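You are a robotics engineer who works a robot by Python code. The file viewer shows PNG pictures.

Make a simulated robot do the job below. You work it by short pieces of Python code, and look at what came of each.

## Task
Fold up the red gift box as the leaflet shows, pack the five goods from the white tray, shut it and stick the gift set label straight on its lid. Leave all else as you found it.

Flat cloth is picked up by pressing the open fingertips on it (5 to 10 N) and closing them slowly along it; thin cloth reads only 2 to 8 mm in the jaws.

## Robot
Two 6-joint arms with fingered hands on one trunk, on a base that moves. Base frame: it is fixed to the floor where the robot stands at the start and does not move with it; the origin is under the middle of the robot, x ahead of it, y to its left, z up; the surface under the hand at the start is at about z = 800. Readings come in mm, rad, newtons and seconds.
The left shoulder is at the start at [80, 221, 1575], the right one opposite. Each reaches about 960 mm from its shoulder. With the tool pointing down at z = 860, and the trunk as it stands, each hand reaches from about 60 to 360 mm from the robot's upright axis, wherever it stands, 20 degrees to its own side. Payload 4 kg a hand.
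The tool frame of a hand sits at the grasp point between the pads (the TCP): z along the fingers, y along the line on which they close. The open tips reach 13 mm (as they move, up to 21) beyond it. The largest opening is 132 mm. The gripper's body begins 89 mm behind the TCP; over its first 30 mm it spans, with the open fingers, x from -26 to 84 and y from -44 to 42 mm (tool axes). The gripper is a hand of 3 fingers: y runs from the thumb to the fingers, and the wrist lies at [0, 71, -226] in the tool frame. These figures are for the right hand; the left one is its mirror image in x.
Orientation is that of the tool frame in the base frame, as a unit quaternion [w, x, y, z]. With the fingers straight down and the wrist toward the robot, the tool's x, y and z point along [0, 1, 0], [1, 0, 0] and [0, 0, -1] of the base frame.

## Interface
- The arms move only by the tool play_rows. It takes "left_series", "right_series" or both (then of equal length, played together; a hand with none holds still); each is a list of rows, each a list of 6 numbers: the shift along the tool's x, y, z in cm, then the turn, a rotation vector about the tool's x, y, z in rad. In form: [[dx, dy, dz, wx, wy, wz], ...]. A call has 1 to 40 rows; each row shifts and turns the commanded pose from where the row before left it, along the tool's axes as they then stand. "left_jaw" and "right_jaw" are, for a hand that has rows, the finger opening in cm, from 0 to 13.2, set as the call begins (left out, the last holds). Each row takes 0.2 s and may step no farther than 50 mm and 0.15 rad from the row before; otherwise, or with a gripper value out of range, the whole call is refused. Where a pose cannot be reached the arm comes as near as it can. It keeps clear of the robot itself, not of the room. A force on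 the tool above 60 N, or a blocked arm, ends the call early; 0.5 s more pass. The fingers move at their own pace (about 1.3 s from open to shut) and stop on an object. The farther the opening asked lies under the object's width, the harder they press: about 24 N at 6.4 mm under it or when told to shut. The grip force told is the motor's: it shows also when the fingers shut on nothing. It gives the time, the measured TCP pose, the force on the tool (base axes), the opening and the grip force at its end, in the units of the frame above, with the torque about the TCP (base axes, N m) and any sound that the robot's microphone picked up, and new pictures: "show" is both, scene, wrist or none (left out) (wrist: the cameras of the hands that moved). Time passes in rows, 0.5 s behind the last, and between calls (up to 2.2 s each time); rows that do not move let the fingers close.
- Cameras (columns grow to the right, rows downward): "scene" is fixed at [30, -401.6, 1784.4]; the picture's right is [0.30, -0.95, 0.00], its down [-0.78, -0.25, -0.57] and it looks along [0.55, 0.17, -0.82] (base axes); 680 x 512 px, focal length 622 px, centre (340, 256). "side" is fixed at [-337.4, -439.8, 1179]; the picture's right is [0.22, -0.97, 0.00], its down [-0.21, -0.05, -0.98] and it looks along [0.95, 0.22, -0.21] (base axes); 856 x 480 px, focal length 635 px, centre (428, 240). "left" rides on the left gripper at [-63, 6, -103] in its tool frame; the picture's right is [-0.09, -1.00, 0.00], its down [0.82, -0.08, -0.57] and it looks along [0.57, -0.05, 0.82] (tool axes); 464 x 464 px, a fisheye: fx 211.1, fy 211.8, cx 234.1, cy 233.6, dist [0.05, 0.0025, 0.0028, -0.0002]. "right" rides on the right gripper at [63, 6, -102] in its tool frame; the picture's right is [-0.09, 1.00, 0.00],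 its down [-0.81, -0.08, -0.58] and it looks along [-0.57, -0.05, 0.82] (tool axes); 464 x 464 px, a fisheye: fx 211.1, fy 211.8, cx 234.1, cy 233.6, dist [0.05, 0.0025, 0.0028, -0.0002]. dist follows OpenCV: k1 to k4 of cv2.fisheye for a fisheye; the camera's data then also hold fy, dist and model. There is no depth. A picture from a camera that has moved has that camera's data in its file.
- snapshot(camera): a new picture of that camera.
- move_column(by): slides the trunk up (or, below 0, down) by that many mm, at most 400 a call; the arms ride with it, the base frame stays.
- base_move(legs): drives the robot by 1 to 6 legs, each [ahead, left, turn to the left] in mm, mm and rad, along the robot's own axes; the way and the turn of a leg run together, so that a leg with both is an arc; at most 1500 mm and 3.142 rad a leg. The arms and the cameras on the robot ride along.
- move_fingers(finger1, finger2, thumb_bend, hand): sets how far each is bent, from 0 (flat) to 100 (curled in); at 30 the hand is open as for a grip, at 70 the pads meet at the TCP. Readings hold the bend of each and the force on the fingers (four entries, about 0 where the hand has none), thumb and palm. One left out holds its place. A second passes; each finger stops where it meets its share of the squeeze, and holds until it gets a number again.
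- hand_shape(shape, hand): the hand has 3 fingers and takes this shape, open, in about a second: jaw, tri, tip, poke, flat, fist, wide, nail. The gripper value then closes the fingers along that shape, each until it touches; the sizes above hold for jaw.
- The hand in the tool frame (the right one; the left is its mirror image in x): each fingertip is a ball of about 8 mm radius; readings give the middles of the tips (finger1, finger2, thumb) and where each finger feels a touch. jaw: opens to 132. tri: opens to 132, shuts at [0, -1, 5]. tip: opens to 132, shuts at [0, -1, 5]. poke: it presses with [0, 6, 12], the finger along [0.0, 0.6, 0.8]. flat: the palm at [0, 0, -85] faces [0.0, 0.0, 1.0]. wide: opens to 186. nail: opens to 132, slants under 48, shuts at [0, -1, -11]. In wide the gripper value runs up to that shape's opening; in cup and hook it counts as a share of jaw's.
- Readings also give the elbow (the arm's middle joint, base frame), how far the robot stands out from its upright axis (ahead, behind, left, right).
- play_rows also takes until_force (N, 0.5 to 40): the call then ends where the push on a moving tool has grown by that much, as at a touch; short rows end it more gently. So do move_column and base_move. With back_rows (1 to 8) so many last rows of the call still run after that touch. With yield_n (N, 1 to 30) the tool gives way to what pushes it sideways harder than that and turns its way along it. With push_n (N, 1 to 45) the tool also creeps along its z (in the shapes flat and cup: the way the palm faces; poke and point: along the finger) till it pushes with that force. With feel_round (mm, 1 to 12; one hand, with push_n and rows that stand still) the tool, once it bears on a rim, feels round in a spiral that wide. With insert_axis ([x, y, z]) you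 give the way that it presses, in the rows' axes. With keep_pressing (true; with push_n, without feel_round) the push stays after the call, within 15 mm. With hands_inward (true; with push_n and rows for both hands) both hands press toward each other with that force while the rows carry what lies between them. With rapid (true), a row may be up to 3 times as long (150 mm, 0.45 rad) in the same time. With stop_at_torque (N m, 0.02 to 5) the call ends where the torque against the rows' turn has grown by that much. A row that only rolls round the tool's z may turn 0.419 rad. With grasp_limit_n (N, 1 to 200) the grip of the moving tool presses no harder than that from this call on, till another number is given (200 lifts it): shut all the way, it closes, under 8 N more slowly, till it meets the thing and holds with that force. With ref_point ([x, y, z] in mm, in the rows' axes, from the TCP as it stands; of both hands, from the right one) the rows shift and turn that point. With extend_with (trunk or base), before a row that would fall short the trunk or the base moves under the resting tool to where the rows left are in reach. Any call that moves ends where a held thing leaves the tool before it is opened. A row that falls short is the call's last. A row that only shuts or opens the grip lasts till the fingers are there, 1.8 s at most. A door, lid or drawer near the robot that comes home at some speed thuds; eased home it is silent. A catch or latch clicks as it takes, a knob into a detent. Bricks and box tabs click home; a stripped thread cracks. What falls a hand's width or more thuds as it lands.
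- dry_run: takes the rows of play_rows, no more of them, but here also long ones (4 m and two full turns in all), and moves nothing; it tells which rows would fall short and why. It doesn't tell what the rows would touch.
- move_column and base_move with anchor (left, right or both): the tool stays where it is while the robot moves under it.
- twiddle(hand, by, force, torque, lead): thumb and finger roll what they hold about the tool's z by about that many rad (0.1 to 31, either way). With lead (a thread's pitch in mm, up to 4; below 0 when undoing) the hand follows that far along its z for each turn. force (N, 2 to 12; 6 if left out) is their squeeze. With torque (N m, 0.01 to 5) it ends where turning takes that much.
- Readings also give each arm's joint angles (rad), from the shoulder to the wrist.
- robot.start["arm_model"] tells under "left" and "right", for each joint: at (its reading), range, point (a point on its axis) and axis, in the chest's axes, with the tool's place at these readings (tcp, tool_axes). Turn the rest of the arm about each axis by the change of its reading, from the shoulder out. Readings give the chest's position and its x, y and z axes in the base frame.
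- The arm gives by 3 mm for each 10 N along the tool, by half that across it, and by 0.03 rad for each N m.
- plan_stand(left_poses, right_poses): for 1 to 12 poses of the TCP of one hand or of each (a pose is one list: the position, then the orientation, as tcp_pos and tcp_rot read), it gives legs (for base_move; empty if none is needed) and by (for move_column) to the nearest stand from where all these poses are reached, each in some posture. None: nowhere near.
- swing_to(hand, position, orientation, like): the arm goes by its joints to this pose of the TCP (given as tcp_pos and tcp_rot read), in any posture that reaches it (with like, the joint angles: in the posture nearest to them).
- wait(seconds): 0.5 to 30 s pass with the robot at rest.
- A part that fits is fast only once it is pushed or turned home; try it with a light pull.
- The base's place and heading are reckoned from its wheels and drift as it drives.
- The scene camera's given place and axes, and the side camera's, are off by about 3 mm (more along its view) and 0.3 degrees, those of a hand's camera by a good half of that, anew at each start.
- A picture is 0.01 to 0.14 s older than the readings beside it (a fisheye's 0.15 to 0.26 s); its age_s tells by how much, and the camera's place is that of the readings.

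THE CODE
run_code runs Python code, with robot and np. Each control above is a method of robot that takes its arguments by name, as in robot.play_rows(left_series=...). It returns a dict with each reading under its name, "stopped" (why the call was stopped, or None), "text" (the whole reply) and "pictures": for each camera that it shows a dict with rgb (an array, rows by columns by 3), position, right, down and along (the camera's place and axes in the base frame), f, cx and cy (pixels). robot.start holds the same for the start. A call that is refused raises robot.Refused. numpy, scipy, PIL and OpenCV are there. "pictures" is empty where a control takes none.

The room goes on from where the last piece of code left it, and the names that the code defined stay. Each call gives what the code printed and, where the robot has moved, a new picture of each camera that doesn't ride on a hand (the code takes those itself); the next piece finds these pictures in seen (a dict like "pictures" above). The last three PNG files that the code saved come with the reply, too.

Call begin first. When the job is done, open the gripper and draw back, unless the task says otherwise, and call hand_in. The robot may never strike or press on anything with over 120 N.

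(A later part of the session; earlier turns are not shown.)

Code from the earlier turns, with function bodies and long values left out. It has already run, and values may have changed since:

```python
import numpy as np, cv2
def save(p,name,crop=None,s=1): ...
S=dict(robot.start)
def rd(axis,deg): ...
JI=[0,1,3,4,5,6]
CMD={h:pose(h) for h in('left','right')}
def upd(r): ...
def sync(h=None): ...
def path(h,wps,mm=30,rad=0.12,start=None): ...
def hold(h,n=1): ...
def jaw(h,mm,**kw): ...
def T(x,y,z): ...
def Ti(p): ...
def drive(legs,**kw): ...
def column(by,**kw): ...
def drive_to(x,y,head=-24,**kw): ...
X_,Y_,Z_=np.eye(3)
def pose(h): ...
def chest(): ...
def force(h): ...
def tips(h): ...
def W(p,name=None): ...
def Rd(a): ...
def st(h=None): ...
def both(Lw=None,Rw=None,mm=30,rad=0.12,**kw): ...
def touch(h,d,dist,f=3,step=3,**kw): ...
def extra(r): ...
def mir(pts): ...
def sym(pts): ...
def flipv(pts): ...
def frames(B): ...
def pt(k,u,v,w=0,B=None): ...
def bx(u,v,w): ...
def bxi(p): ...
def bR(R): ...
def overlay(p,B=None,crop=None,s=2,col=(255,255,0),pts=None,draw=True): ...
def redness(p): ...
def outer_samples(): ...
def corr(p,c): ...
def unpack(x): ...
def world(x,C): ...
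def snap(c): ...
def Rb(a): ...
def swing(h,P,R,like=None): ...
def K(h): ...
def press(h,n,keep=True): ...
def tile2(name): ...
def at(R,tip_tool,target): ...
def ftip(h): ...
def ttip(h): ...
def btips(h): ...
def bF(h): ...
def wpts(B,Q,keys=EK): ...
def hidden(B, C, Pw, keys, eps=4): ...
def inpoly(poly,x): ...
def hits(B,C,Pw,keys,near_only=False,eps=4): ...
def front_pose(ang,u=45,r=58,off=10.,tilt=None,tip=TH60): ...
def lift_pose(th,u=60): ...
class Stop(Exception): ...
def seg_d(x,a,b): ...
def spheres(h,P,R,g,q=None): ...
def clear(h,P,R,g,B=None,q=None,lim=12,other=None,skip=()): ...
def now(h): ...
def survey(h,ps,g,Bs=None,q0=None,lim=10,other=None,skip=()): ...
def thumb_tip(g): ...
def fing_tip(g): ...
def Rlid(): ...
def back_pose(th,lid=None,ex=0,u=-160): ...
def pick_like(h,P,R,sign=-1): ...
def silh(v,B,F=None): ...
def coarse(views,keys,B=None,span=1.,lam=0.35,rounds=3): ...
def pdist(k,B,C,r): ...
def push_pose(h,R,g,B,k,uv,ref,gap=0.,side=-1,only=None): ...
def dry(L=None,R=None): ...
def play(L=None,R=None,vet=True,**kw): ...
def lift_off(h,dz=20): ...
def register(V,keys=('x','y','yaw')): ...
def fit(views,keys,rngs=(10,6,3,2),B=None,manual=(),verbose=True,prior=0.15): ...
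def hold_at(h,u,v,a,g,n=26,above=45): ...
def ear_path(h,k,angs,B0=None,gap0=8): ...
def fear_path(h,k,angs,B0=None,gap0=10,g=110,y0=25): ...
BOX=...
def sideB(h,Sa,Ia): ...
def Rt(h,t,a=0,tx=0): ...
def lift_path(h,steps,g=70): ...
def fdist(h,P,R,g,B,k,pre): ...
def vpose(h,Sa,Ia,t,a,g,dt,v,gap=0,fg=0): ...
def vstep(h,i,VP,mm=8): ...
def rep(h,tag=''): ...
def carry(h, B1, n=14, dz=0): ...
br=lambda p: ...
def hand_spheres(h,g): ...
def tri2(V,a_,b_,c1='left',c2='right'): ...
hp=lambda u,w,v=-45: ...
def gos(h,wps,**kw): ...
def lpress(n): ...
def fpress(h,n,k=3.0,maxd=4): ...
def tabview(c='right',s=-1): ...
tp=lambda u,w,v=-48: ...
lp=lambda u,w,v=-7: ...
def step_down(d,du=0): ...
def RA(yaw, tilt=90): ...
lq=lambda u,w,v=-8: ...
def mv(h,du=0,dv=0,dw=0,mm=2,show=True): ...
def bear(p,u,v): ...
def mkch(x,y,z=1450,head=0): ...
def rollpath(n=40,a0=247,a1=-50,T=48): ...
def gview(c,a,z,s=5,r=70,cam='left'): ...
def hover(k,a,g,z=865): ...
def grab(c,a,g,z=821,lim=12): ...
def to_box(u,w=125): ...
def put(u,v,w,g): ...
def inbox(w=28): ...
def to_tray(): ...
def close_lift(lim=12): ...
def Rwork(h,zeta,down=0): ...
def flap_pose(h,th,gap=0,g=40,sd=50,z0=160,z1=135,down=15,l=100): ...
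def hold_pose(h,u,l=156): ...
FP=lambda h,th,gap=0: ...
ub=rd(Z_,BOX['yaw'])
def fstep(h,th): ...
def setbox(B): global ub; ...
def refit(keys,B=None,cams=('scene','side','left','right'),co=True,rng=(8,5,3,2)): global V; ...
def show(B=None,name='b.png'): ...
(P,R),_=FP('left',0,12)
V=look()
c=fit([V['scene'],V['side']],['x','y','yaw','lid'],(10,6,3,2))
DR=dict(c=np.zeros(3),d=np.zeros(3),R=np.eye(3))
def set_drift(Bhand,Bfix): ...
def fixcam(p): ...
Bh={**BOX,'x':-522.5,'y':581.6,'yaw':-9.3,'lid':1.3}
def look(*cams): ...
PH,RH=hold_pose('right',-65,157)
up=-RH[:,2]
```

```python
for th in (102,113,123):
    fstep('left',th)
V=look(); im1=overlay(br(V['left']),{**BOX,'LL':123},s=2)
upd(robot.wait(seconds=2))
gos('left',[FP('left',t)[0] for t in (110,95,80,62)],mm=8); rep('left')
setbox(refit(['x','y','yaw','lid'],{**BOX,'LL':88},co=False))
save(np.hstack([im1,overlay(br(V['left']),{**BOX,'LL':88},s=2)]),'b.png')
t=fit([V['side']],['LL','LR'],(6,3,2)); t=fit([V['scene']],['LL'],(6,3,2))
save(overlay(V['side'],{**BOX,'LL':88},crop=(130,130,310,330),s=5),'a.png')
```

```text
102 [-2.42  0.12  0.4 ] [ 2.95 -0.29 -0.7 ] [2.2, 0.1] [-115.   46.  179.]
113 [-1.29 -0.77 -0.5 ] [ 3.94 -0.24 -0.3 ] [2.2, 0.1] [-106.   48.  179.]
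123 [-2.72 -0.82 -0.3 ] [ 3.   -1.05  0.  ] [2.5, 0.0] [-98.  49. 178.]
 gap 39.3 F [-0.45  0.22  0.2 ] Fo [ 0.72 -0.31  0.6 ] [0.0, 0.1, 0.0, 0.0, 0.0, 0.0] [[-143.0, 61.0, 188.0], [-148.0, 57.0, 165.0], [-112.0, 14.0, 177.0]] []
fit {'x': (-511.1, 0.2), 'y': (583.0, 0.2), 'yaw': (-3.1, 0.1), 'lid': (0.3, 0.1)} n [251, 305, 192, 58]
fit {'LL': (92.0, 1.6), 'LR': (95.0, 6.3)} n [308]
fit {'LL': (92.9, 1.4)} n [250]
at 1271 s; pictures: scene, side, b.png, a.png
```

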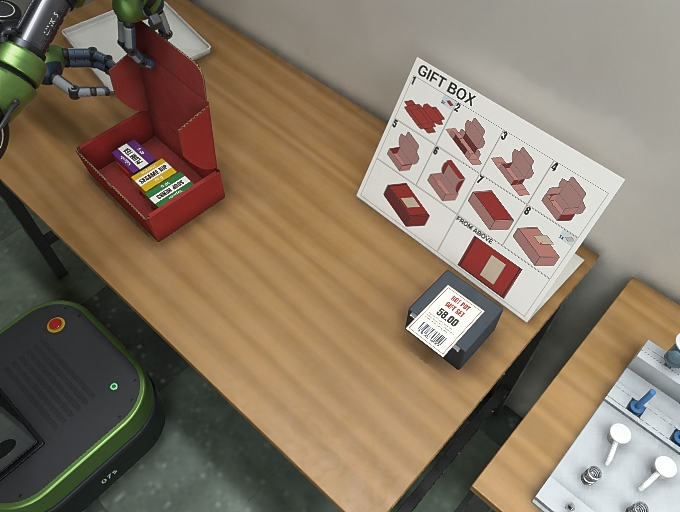

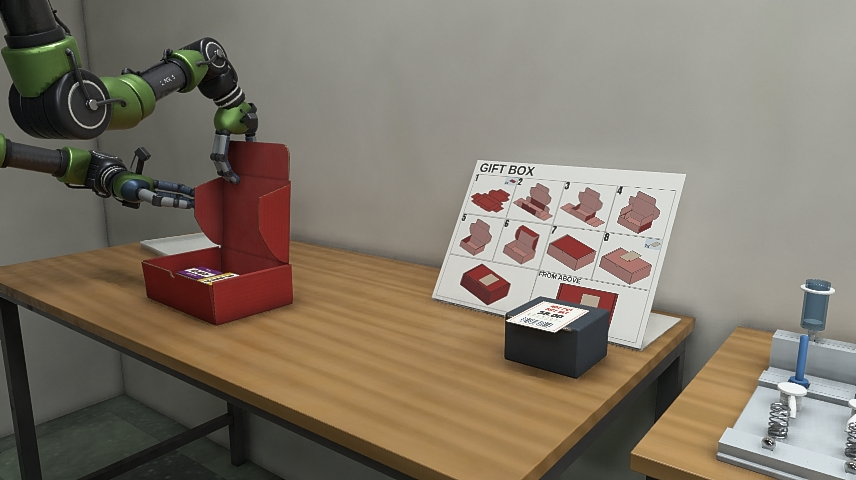

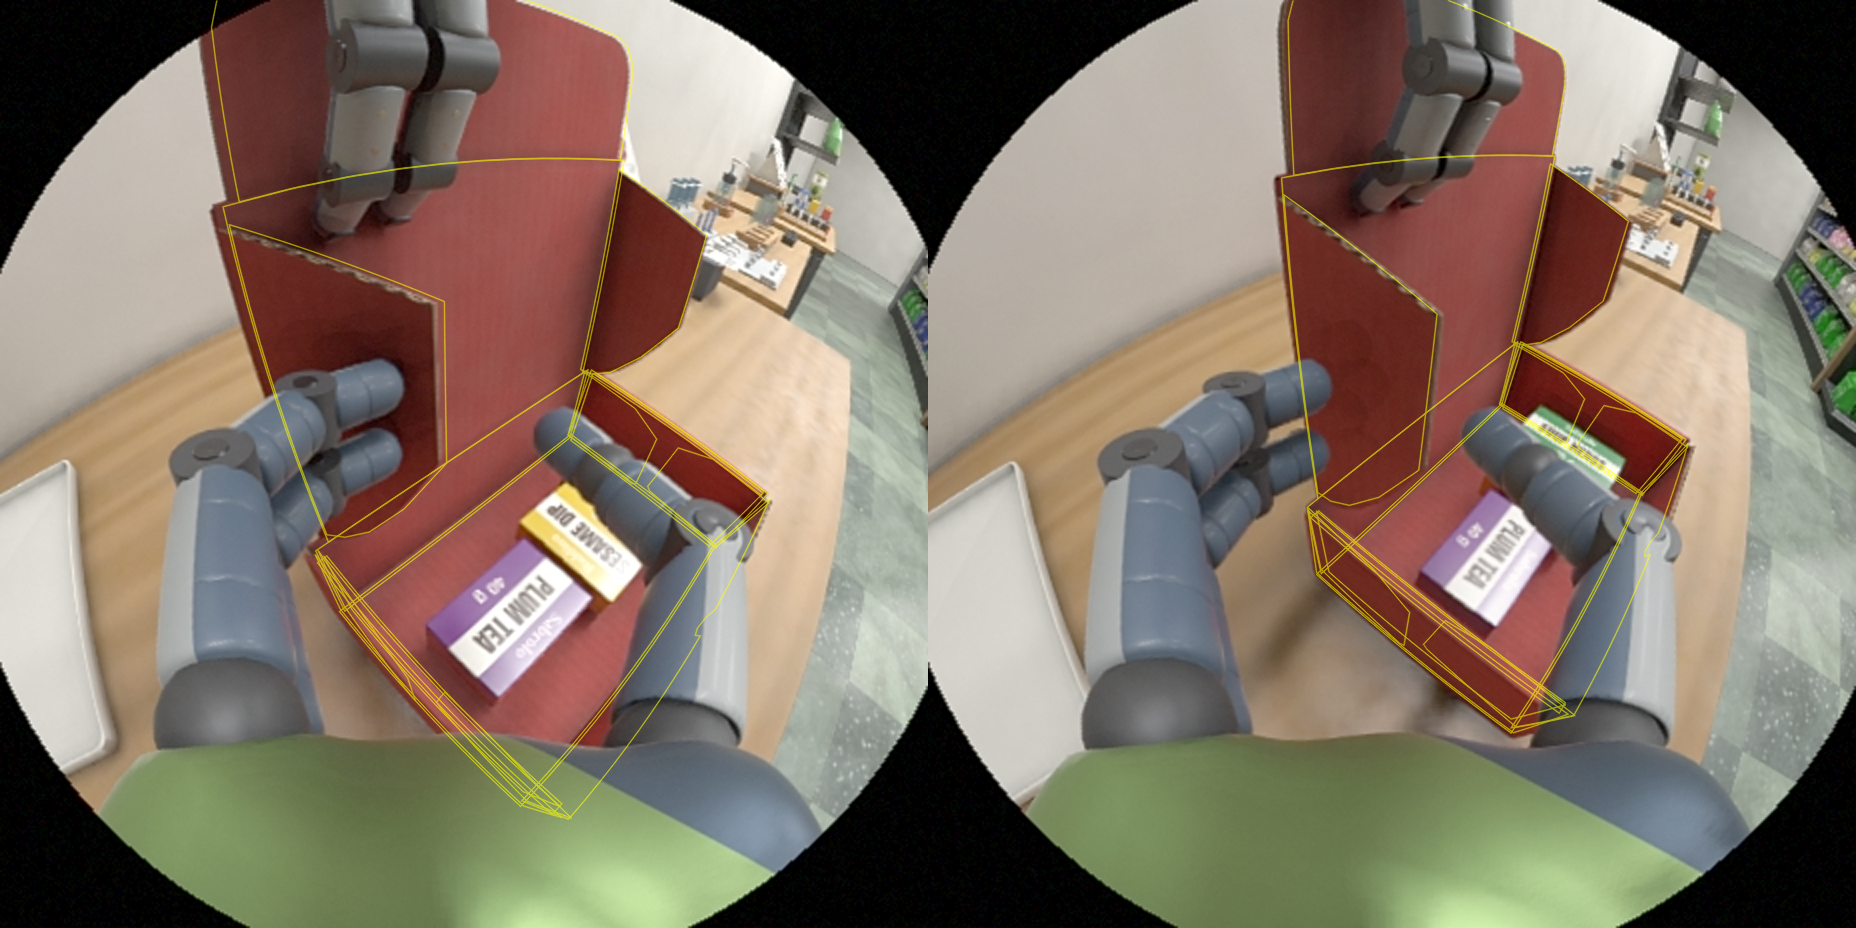

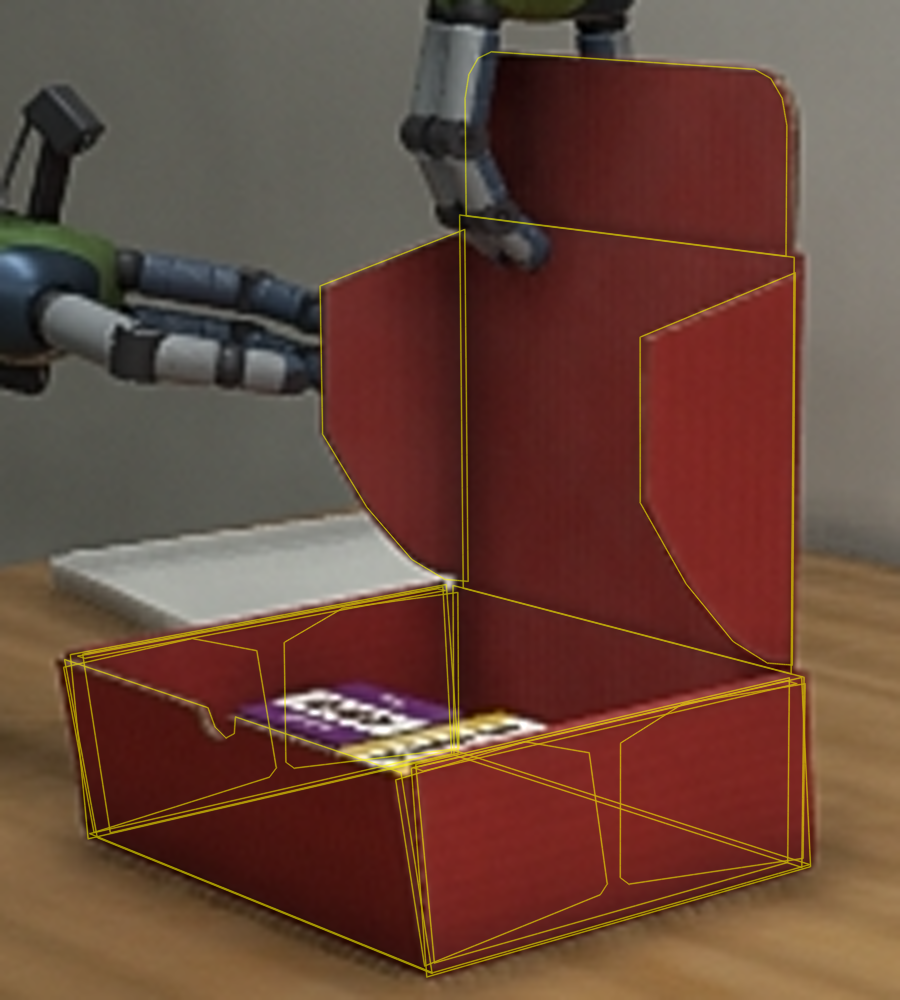

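```python
BOX['LL']=91
P,R=CMD['left']; gos('left',[(P+np.array([-70,0,0.]),R)],mm=20)
def tuck_pose(th,pitch,u=-5,sd=50,yaw=0):
    B={**BOX,'tuck':th}; R=bR(rd(X_,pitch)@Rd(-90+yaw))
    return at(R,[0,0,4.5],pt('tuck',u,316+sd,0,B)),B
TH=list(range(0,101,10))
for fac in (0.6,0.8):
    TP=[tuck_pose(t,-3+fac*t) for t in TH]
    survey('right',[p for p,B in TP],3,Bs=[B for p,B in TP],lim=6,other=now('left'))
```

```text
0 [ -5. 100. 290.] e0 m0.08 [-0.2  0.2  1.9 -0.1 -1.5 -2.9] {'fa3-tuck': -0.0, 'fb3-tuck': -0.0, 't2-tuck': 1.0}
1 [ -5.  91. 290.] e0 m0.10 [-0.2  0.1  2.  -0.2 -1.4 -2.9] {'fa3-tuck': 0.0, 'fb3-tuck': 0.0, 't2-tuck': 1.0}
2 [ -5.  82. 288.] e0 m0.13 [-0.2  0.   2.1 -0.2 -1.3 -2.9] {'fa3-tuck': -0.0, 'fb3-tuck': -0.0, 't2-tuck': 1.0}
3 [ -5.  73. 285.] e0 m0.18 [-0.3 -0.1  2.1 -0.3 -1.1 -2.8] {'fa3-tuck': -0.1, 'fb3-tuck': -0.1, 't2-tuck': 0.9}
4 [ -5.  65. 280.] e0 m0.25 [-0.3 -0.2  2.1 -0.4 -1.  -2.8] {'fa3-tuck': -0.2, 'fb3-tuck': -0.2, 't2-tuck': 0.8}
5 [ -5.  59. 275.] e0 m0.36 [-0.3 -0.2  2.2 -0.5 -0.8 -2.6] {'fa3-tuck': -0.4, 'fb3-tuck': -0.4, 't2-tuck': 0.6}
6 [ -5.  53. 268.] e0 m0.43 [-0.4 -0.3  2.1 -0.7 -0.7 -2.5] {'fa2-tuck': 6.0, 'fa3-tuck': -0.6, 'fb2-tuck': 6.0, 'fb3-tuck': -0.6, 't2-tuck': 0.3}
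7 [ -5.  48. 260.] e0 m0.47 [-0.4 -0.4  2.1 -0.9 -0.6 -2.2] {'fa2-tuck': 4.8, 'fa3-tuck': -0.8, 'fb2-tuck': 4.8, 'fb3-tuck': -0.8, 't2-tuck': 0.1}
8 [ -5.  45. 251.] e0 m0.53 [-0.4 -0.4  2.  -1.3 -0.5 -1.8] {'fa2-tuck': 3.6, 'fa3-tuck': -1.1, 'fb2-tuck': 3.6, 'fb3-tuck': -1.1, 't2-tuck': -0.3}
9 [ -5.  43. 242.] e0 m0.61 [-0.5 -0.4  2.  -1.7 -0.5 -1.4] {'fa2-tuck': 2.3, 'fa3-tuck': -1.5, 'fb2-tuck': 2.3, 'fb3-tuck': -1.5, 't2-tuck': -0.6}
10 [ -5.  43. 233.] e0 m0.71 [-0.5 -0.4  1.9 -2.  -0.6 -1.1] {'fa2-tuck': 1.0, 'fa3-tuck': -1.8, 'fb2-tuck': 1.0, 'fb3-tuck': -1.8, 't2-tuck': -1.1}
0 [ -5. 100. 290.] e0 m0.08 [-0.2  0.2  1.9 -0.1 -1.5 -2.9] {'fa3-tuck': -0.0, 'fb3-tuck': -0.0, 't2-tuck': 1.0}
1 [ -5.  91. 290.] e0 m0.10 [-0.2  0.1  2.  -0.2 -1.3 -2.9] {'fa3-tuck': 0.0, 'fb3-tuck': 0.0, 't2-tuck': 1.0}
2 [ -5.  82. 288.] e0 m0.15 [-0.3 -0.   2.1 -0.3 -1.2 -2.8] {'fa3-tuck': 0.0, 'fb3-tuck': 0.0, 't2-tuck': 1.0}
3 [ -5.  73. 285.] e0 m0.23 [-0.3 -0.1  2.1 -0.4 -1.  -2.8] {'fa3-tuck': 0.0, 'fb3-tuck': 0.0, 't2-tuck': 1.0}
4 [ -5.  65. 280.] e0 m0.37 [-0.3 -0.2  2.2 -0.5 -0.8 -2.6] {'fa3-tuck': -0.0, 'fb3-tuck': -0.0, 't2-tuck': 1.0}
5 [ -5.  58. 274.] e0 m0.44 [-0.4 -0.3  2.1 -0.8 -0.6 -2.4] {'fa3-tuck': -0.0, 'fb3-tuck': -0.0, 't2-tuck': 0.9}
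6 [ -5.  52. 267.] e0 m0.50 [-0.4 -0.4  2.1 -1.2 -0.5 -2. ] {'fa3-tuck': -0.1, 'fb3-tuck': -0.1, 't2-tuck': 0.9}
7 [ -5.  47. 259.] e0 m0.58 [-0.4 -0.4  2.  -1.7 -0.5 -1.4] {'fa3-tuck': -0.1, 'fb3-tuck': -0.1, 't2-tuck': 0.8}
8 [ -5.  44. 250.] e0 m0.70 [-0.5 -0.4  1.9 -2.1 -0.6 -1. ] {'fa3-tuck': -0.2, 'fb3-tuck': -0.2, 't2-tuck': 0.8}
9 [ -5.  43. 241.] e0 m0.47 [-0.5 -0.4  1.7 -2.4 -0.8 -0.8] {'fa3-tuck': -0.3, 'fb3-tuck': -0.3, 't2-tuck': 0.7}
10 [ -5.  43. 232.] e0 m0.30 [-0.5 -0.4  1.6 -2.6 -1.  -0.6] {'fa3-tuck': -0.4, 'fb3-tuck': -0.4, 't2-tuck': 0.6}
at 1272 s; pictures: scene, side
```

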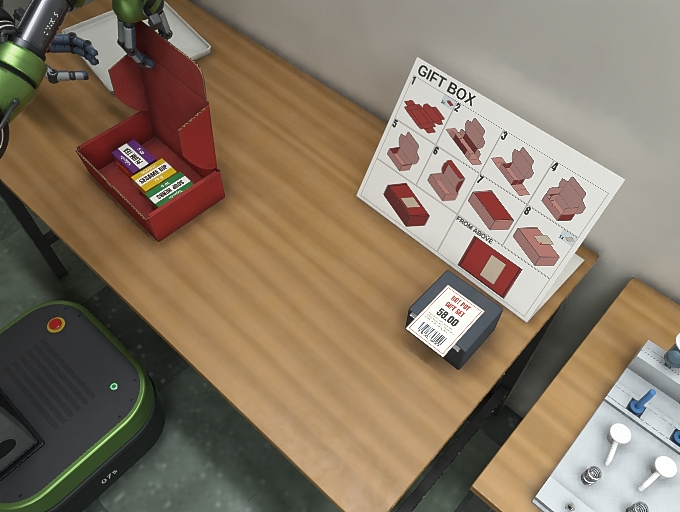

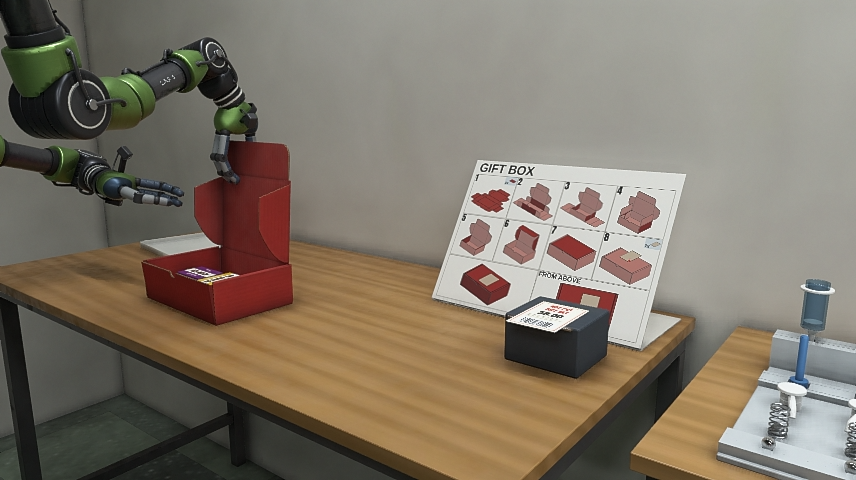

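```python
try: jaw('right',30)
except Stop as e: print(e)
sync('right')
TPf=lambda t,dz=0:(lambda p:(p[0]+[0,0,dz],p[1]))(tuck_pose(t,-3+0.7*t,u=-15,sd=52)[0])
P,R=CMD['right']; gos('right',[(P-R[:,2]*55,R),TPf(0)],mm=12)
setbox(refit(['x','y','yaw','lid'],co=False,cams=('scene','side','left','right')))
gos('right',[TPf(0)],mm=5)
jaw('right',0,grasp_limit_n=24); play(R=hold('right',2)); rep('right')
d=dry(None,path('right',[TPf(t) for t in range(5,106,5)],10,0.1)); print({k:v for k,v in d.items() if 'short' in k})
for t,dz in ((10,-2),(20,-3),(32,-2.5),(45,-2)):
    gos('right',[TPf(t,dz)],mm=5,rad=0.06); print(t,bF('right'),S['right_finger forces'],S['right_finger_gap'])
    if np.linalg.norm(bF('right'))>16: break
V=look(); Bc={**BOX,'tuck':45}; show(Bc); save(overlay(V['side'],Bc,crop=(130,110,330,330),s=4.5),'a.png')
```

```text
fit {'x': (-510.7, 0.2), 'y': (582.9, 0.2), 'yaw': (-3.1, 0.1), 'lid': (-0.1, 0.1)} n [269, 324, 220, 59]
 gap 0.4 F [ 0.19 -0.8   0.3 ] Fo [0.58 0.63 1.2 ] [10.3, 11.1, 0.1, 0.0, 21.0, 0.0] [[-4.0, 94.0, 284.0], [-27.0, 94.0, 285.0], [-15.0, 108.0, 287.0]] []
{}
10 [ 0.45 -0.22  1.4 ] [11.0, 11.5, 0.0, 0.1, 22.4, 0.0] 0.5
20 [-0.67 -0.45  9.3 ] [12.3, 12.4, 0.1, 0.0, 25.4, 0.1] 0.8
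32 [ 1.35 -0.88 13.9 ] [12.5, 12.9, 0.0, 0.0, 27.0, 0.1] 1.0
45 [ 0.11 -2.19 19.6 ] [11.4, 12.3, 0.1, 0.0, 28.6, 0.0] 1.5
at 1284 s; pictures: scene, side, b.png, a.png
```

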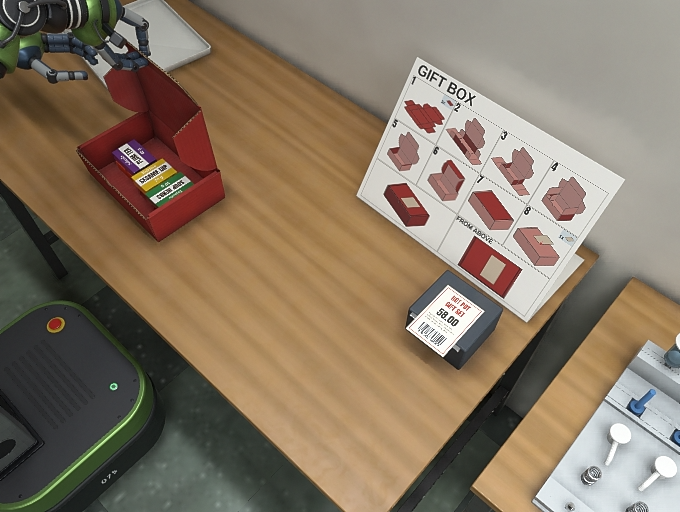

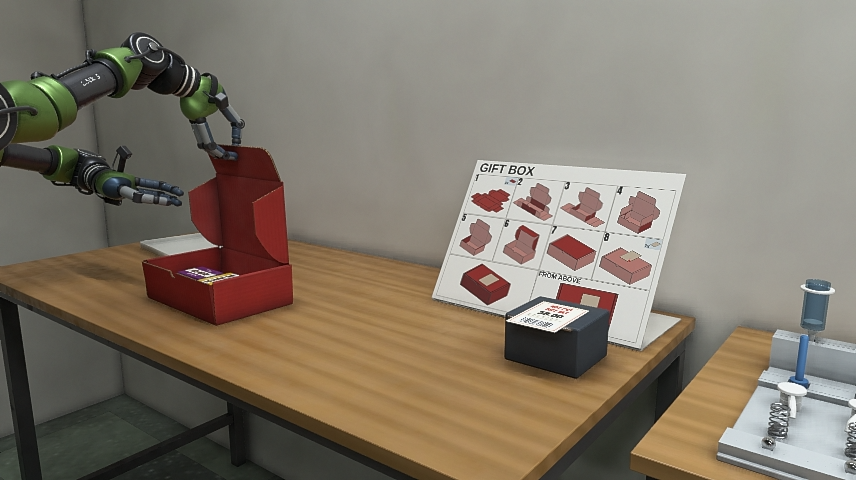

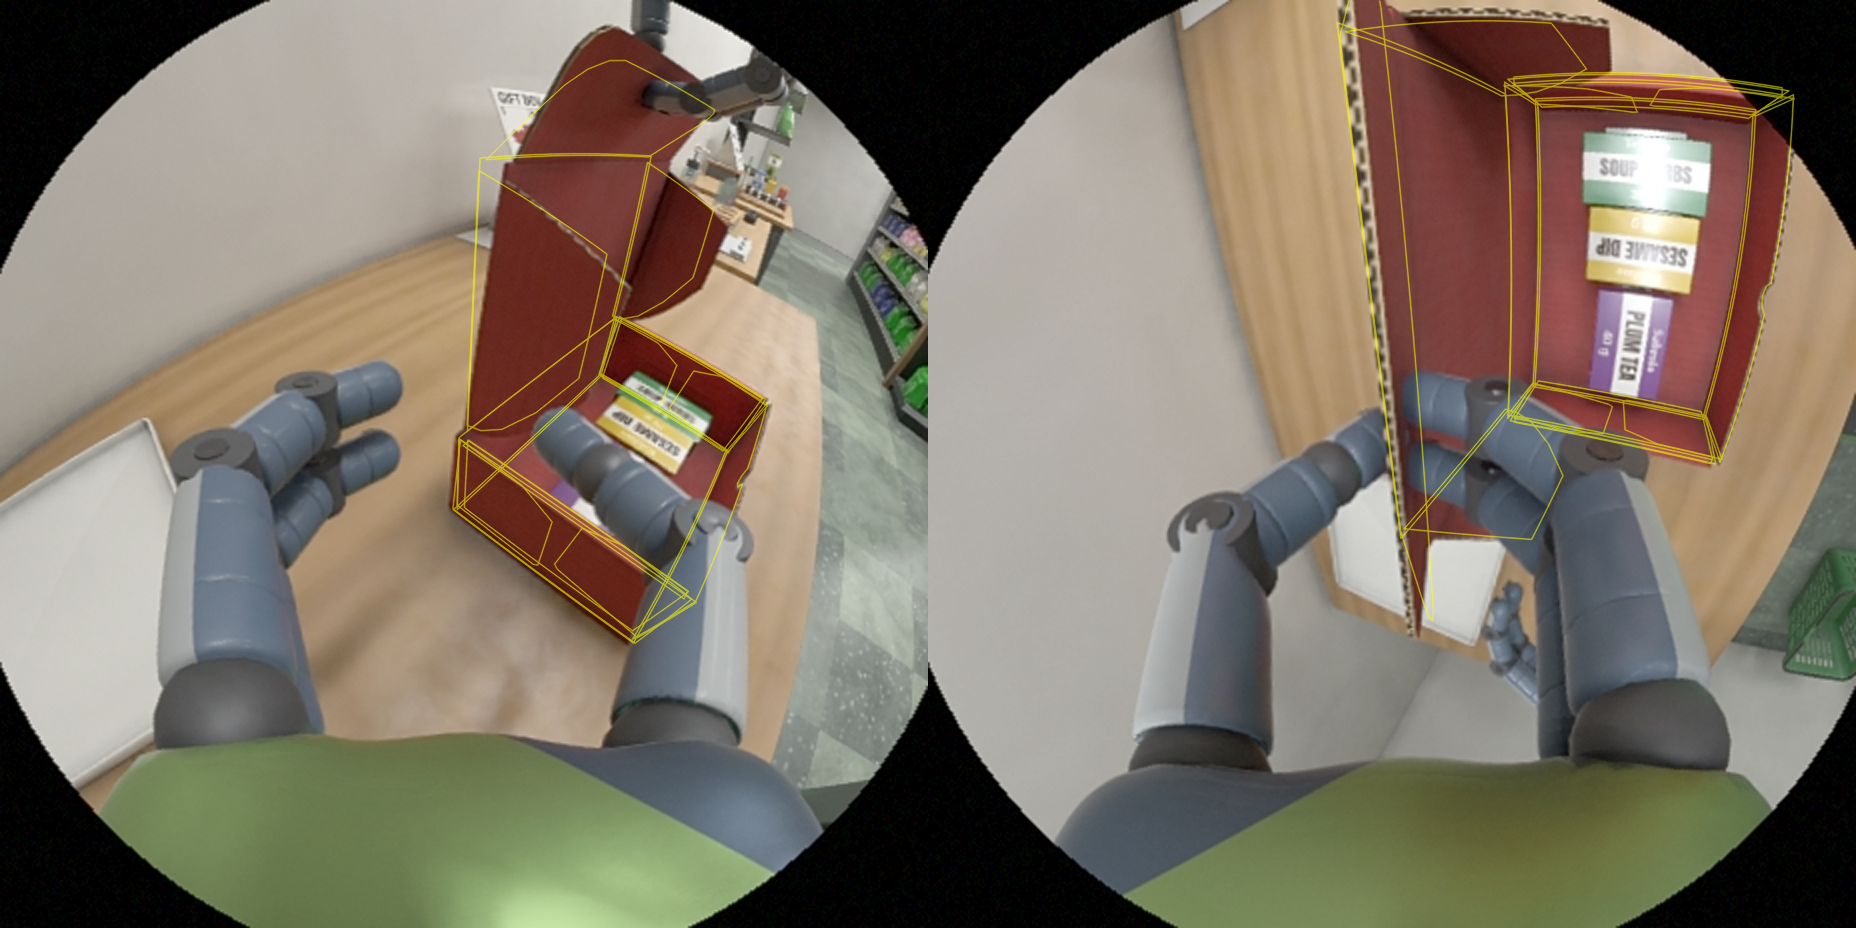

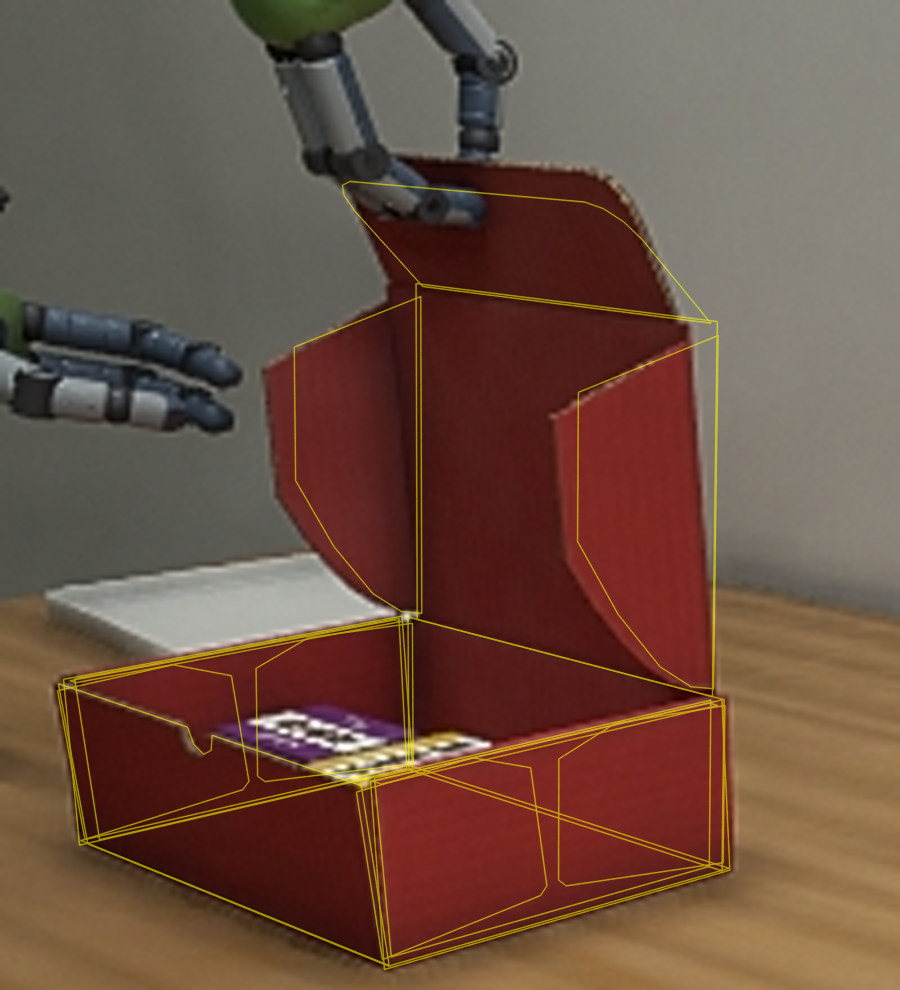

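```python
TPg=lambda t,pitch,dz=0:(lambda p:(p[0]+[0,0,dz],p[1]))(tuck_pose(t,pitch,u=-15,sd=52)[0])
def tstep(t,pitch,dz=0,**kw):
    gos('right',[TPg(t,pitch,dz)],mm=5,rad=0.06,**kw); print(t,pitch,bF('right'),S['right_finger forces'],S['right_finger_gap'],np.round(S['right_joint angles'],1)[JI])
    if np.linalg.norm(bF('right'))>22: raise Stop('force')
tstep(44,38,0); tstep(44,48,0)
V=look(); B1=refit(['lid','tuck'],{**BOX,'tuck':40},co=False,cams=('scene','side','left','right'))
save(overlay(V['side'],B1,crop=(130,110,330,330),s=4.5),'a.png')
seq=[TPg(t,p) for t,p in((55,57),(66,66),(78,75),(90,83),(102,90))]
survey('right',seq,1,Bs=[{**BOX,'tuck':t} for t in (55,66,78,90,102)],lim=25,skip=('tuck',))
d=dry(None,path('right',seq,10,0.1)); print({k:v for k,v in d.items() if 'short' in k})
```

```text
44 38 [-1.15 -1.93 12.1 ] [11.4, 12.3, 0.0, 0.0, 27.4, 0.1] 1.6 [-0.4 -0.3  2.1 -0.8 -0.6 -2.3]
44 48 [ 1.22 -1.96 10.2 ] [11.3, 11.9, 0.0, 0.0, 26.9, 0.0] 1.2 [-0.5 -0.4  2.1 -1.3 -0.5 -1.9]
fit {'lid': (3.5, 0.1), 'tuck': (32.3, 0.3)} n [256, 322, 238, 55]
0 [-15.  54. 271.] e0 m0.62 [-0.5 -0.4  1.9 -1.8 -0.5 -1.3] {}
1 [-15.  48. 262.] e0 m0.62 [-0.5 -0.4  1.8 -2.2 -0.7 -0.9] {}
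2 [-15.  43. 252.] e0 m0.39 [-0.5 -0.4  1.7 -2.5 -0.9 -0.7] {}
3 [-15.  41. 240.] e0 m0.24 [-0.5 -0.3  1.5 -2.6 -1.1 -0.6] {}
4 [-15.  42. 229.] e0 m0.15 [-0.5 -0.2  1.3 -2.7 -1.3 -0.5] {}
{}
at 1286 s; pictures: scene, side, a.png
```

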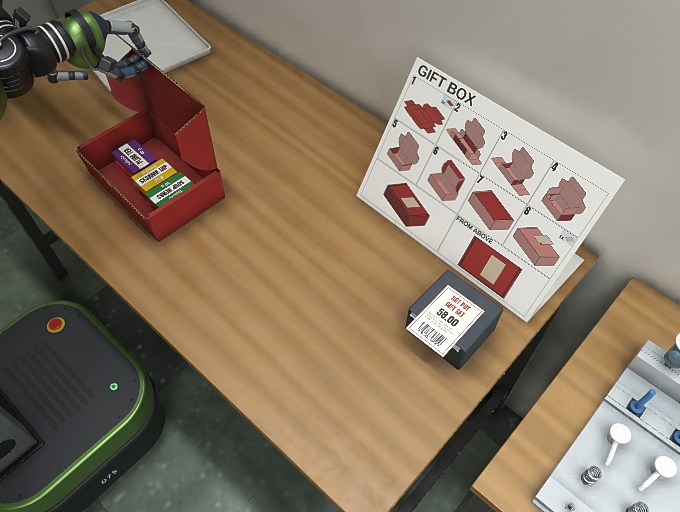

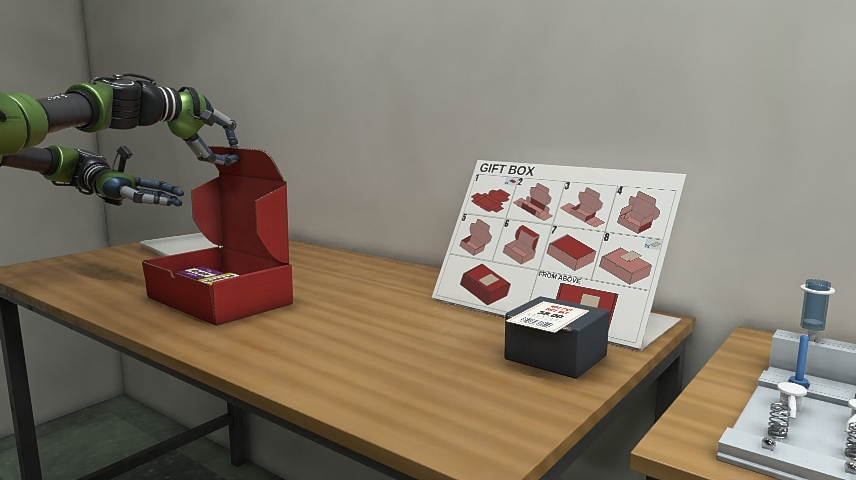

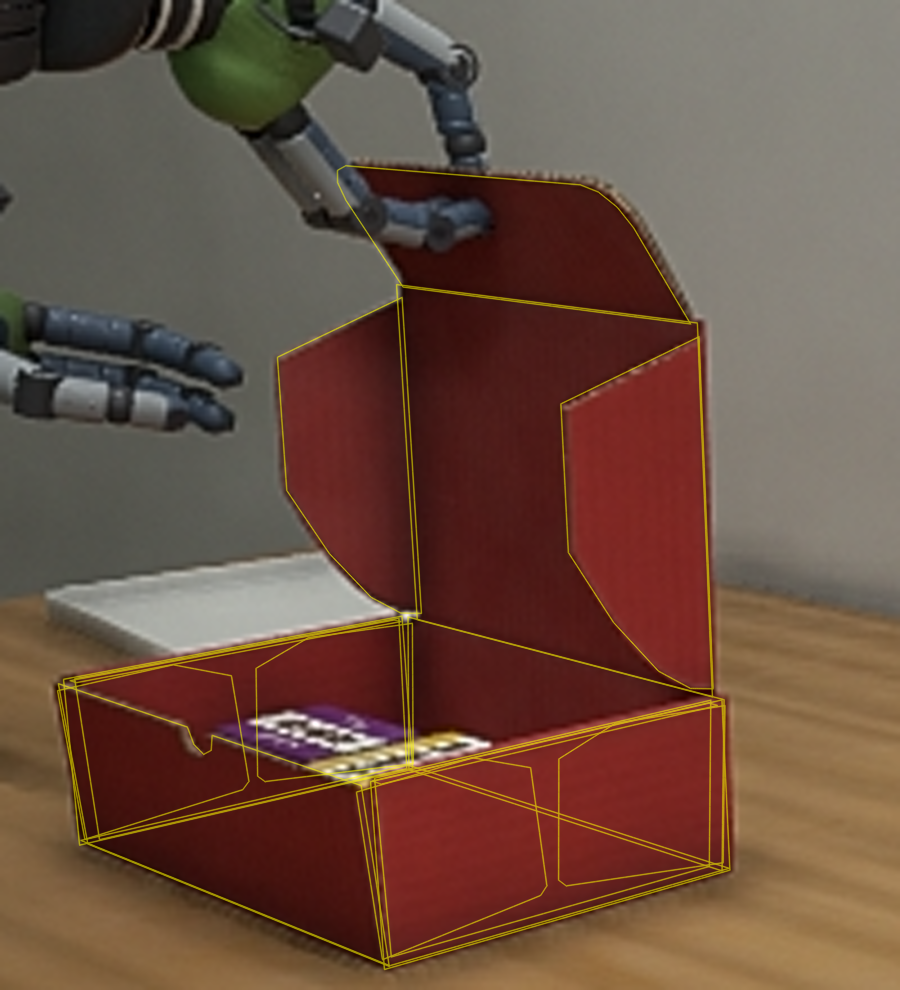

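```python
for t,p in((55,57),(66,66),(78,75),(90,83)):
    tstep(t,p)
B1=refit(['lid','tuck'],{**BOX,'tuck':86},co=True)
save(overlay(V['side'],B1,crop=(130,110,330,330),s=4.5),'a.png'); show(B1)
```

```text
55 57 [-1.5  -1.89  8.  ] [10.8, 10.3, 0.0, 0.1, 25.6, 0.0] 0.6 [-0.5 -0.4  2.  -1.8 -0.6 -1.3]
66 66 [-2.22 -2.26  5.8 ] [10.5, 10.1, 0.0, 0.1, 24.9, 0.1] 0.6 [-0.5 -0.4  1.8 -2.2 -0.7 -1. ]
78 75 [-1.2 -1.4  5.1] [10.9, 9.9, 0.0, 0.0, 25.3, 0.0] 0.6 [-0.5 -0.4  1.7 -2.5 -0.9 -0.7]
90 83 [-0.4  -0.54  4.6 ] [10.9, 10.3, 0.0, 0.0, 25.7, 0.0] 1.0 [-0.5 -0.3  1.5 -2.6 -1.1 -0.6]
coarse {'lid': -0.1, 'tuck': 90.0}
fit {'lid': (-0.3, 0.1), 'tuck': (88.4, 0.7)} n [260, 306, 244, 42]
at 1291 s; pictures: scene, side, a.png, b.png
```

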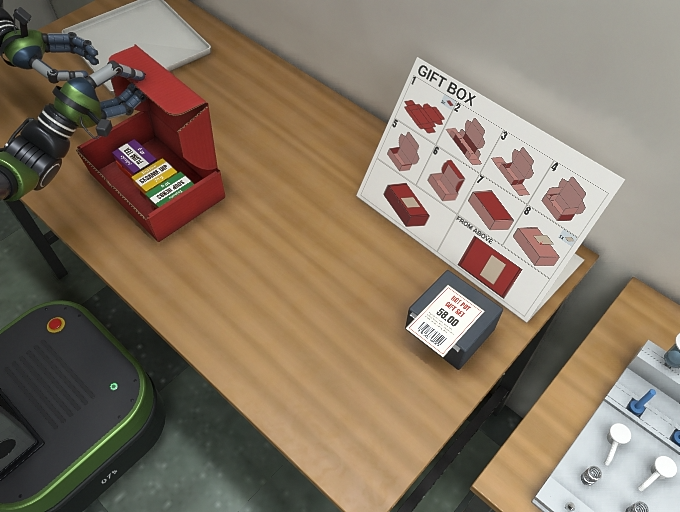

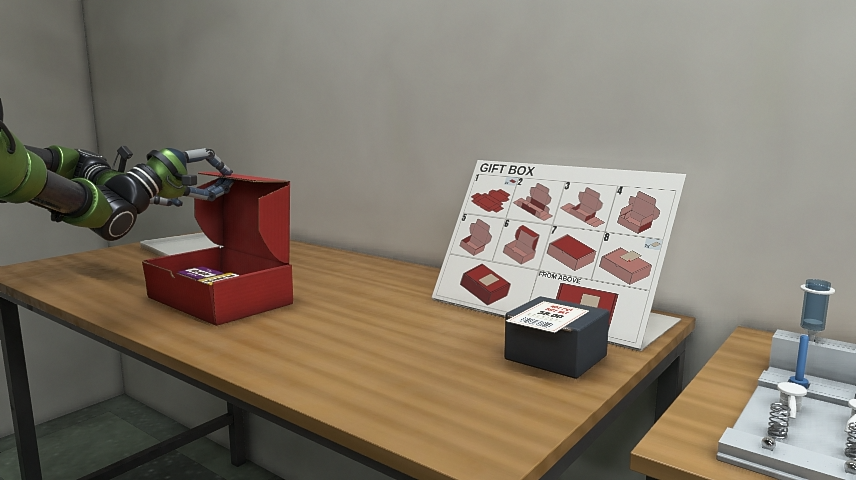

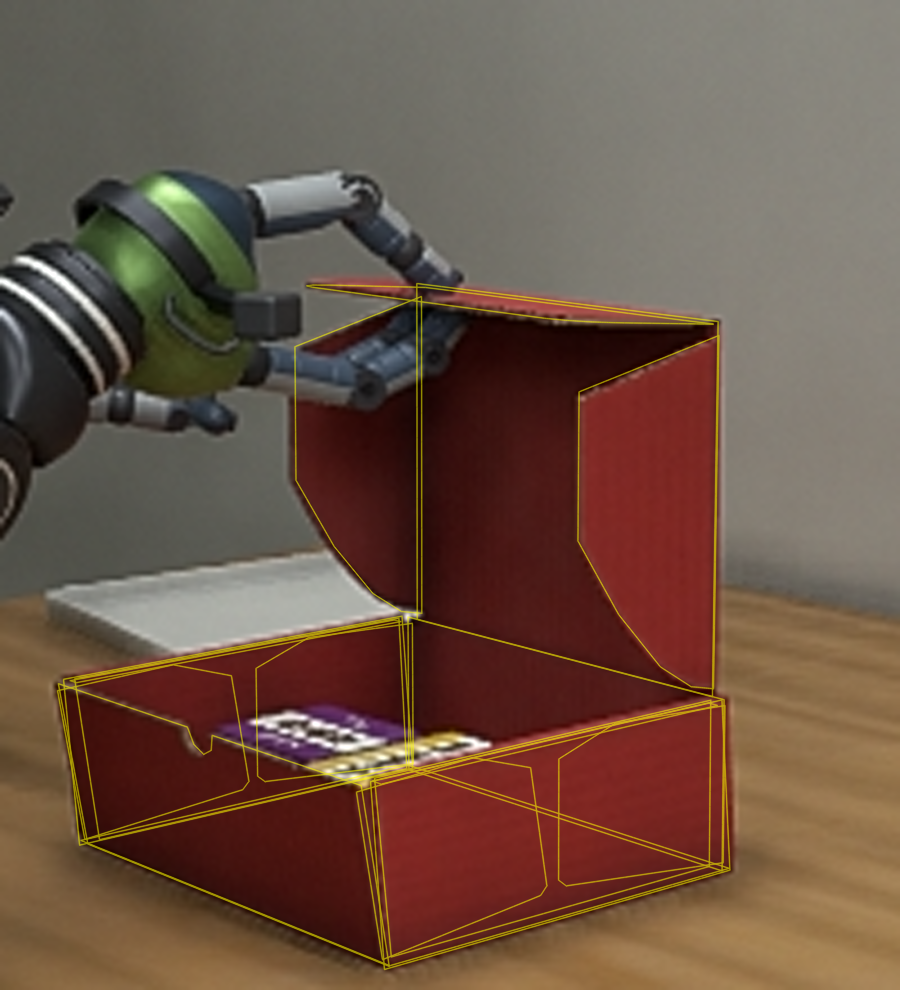

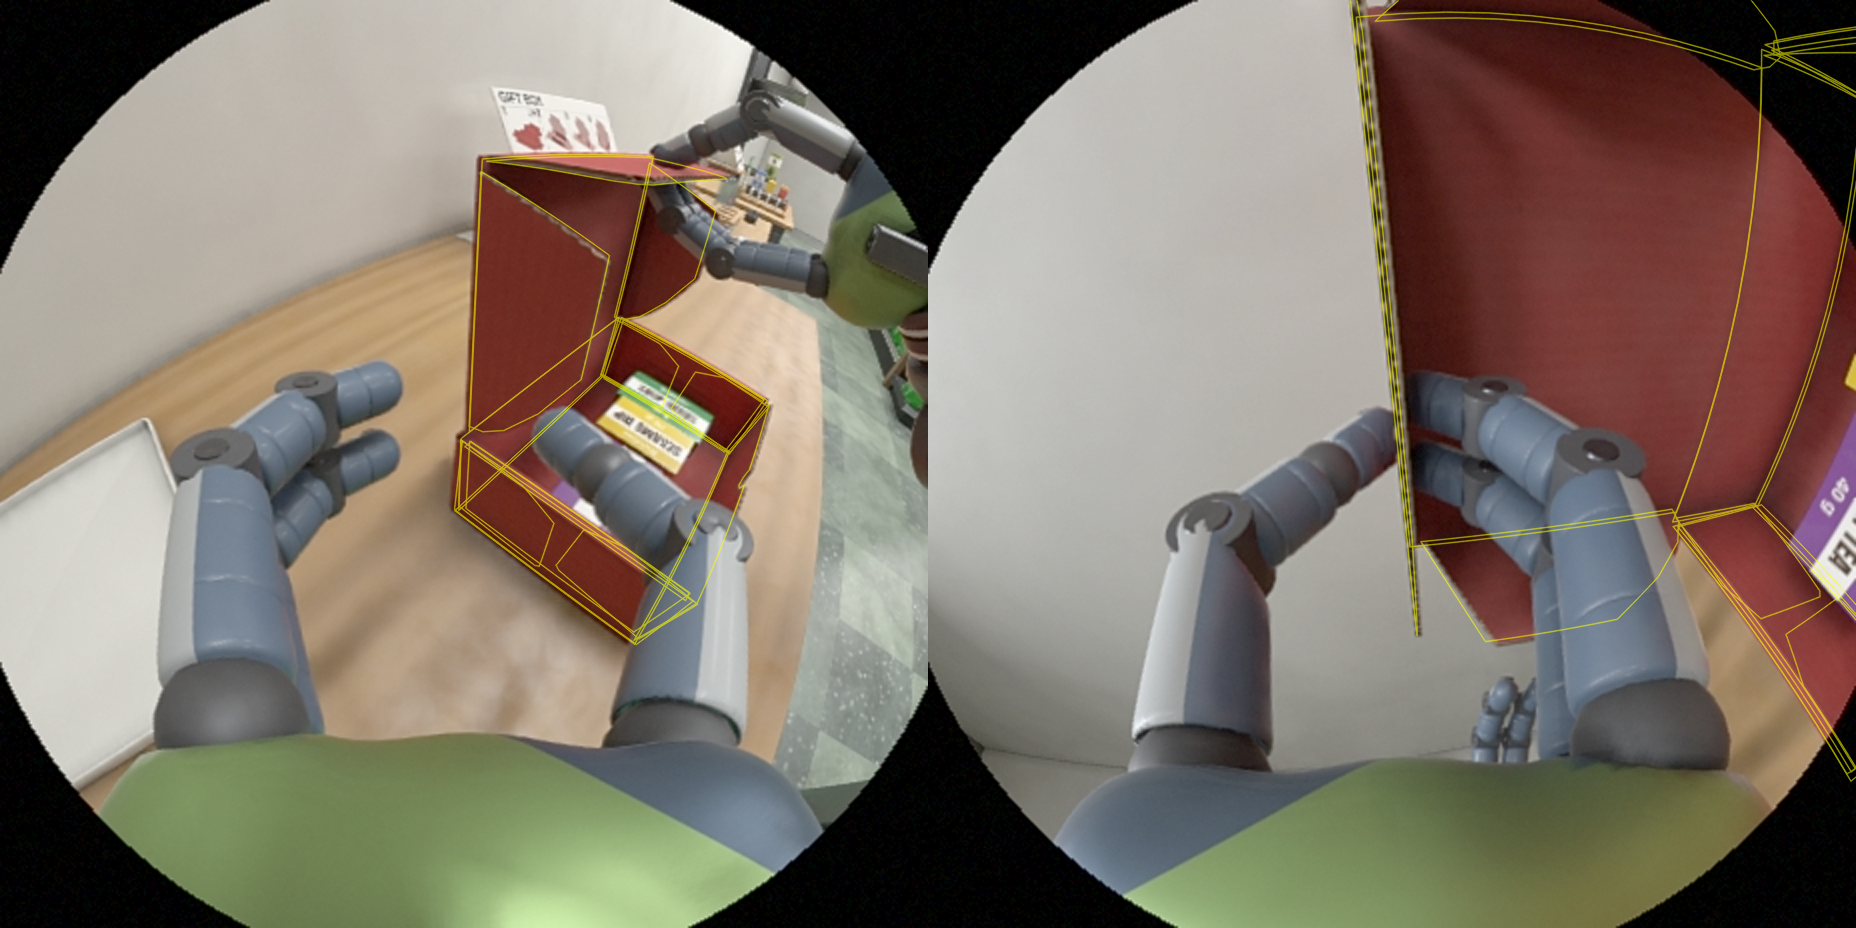

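```python
gos('right',[TPg(103,90),TPg(90,83),TPg(74,72)],mm=5,rad=0.06); print(bF('right'))
try: jaw('right',26)
except Stop as e: print(e)
sync('right'); P,R=CMD['right']
gos('right',[(P-R[:,2]*45,R)],mm=10)
setbox(refit(['x','y','yaw','lid','tuck'],{**BOX,'tuck':72},co=True))
save(overlay(V['side'],BOX,crop=(130,110,330,330),s=4.5),'a.png'); print(np.round(S['right_joint angles'],2),np.round(S['left_joint angles'],2))
```

```text
[-0.8  -0.41  0.6 ]
coarse {'x': -510.7, 'y': 580.9, 'yaw': -4.3, 'lid': -1.1, 'tuck': 69.0}
fit {'x': (-510.2, 0.2), 'y': (584.5, 0.2), 'yaw': (-3.7, 0.1), 'lid': (1.1, 0.1), 'tuck': (66.3, 0.2)} n [281, 334, 223, 79]
[-0.68 -0.5   0.    1.82 -2.28 -0.96 -0.92] [ 0.17 -0.06  0.    1.36  1.31 -1.76 -0.15]
at 1297 s; pictures: scene, side, a.png
```

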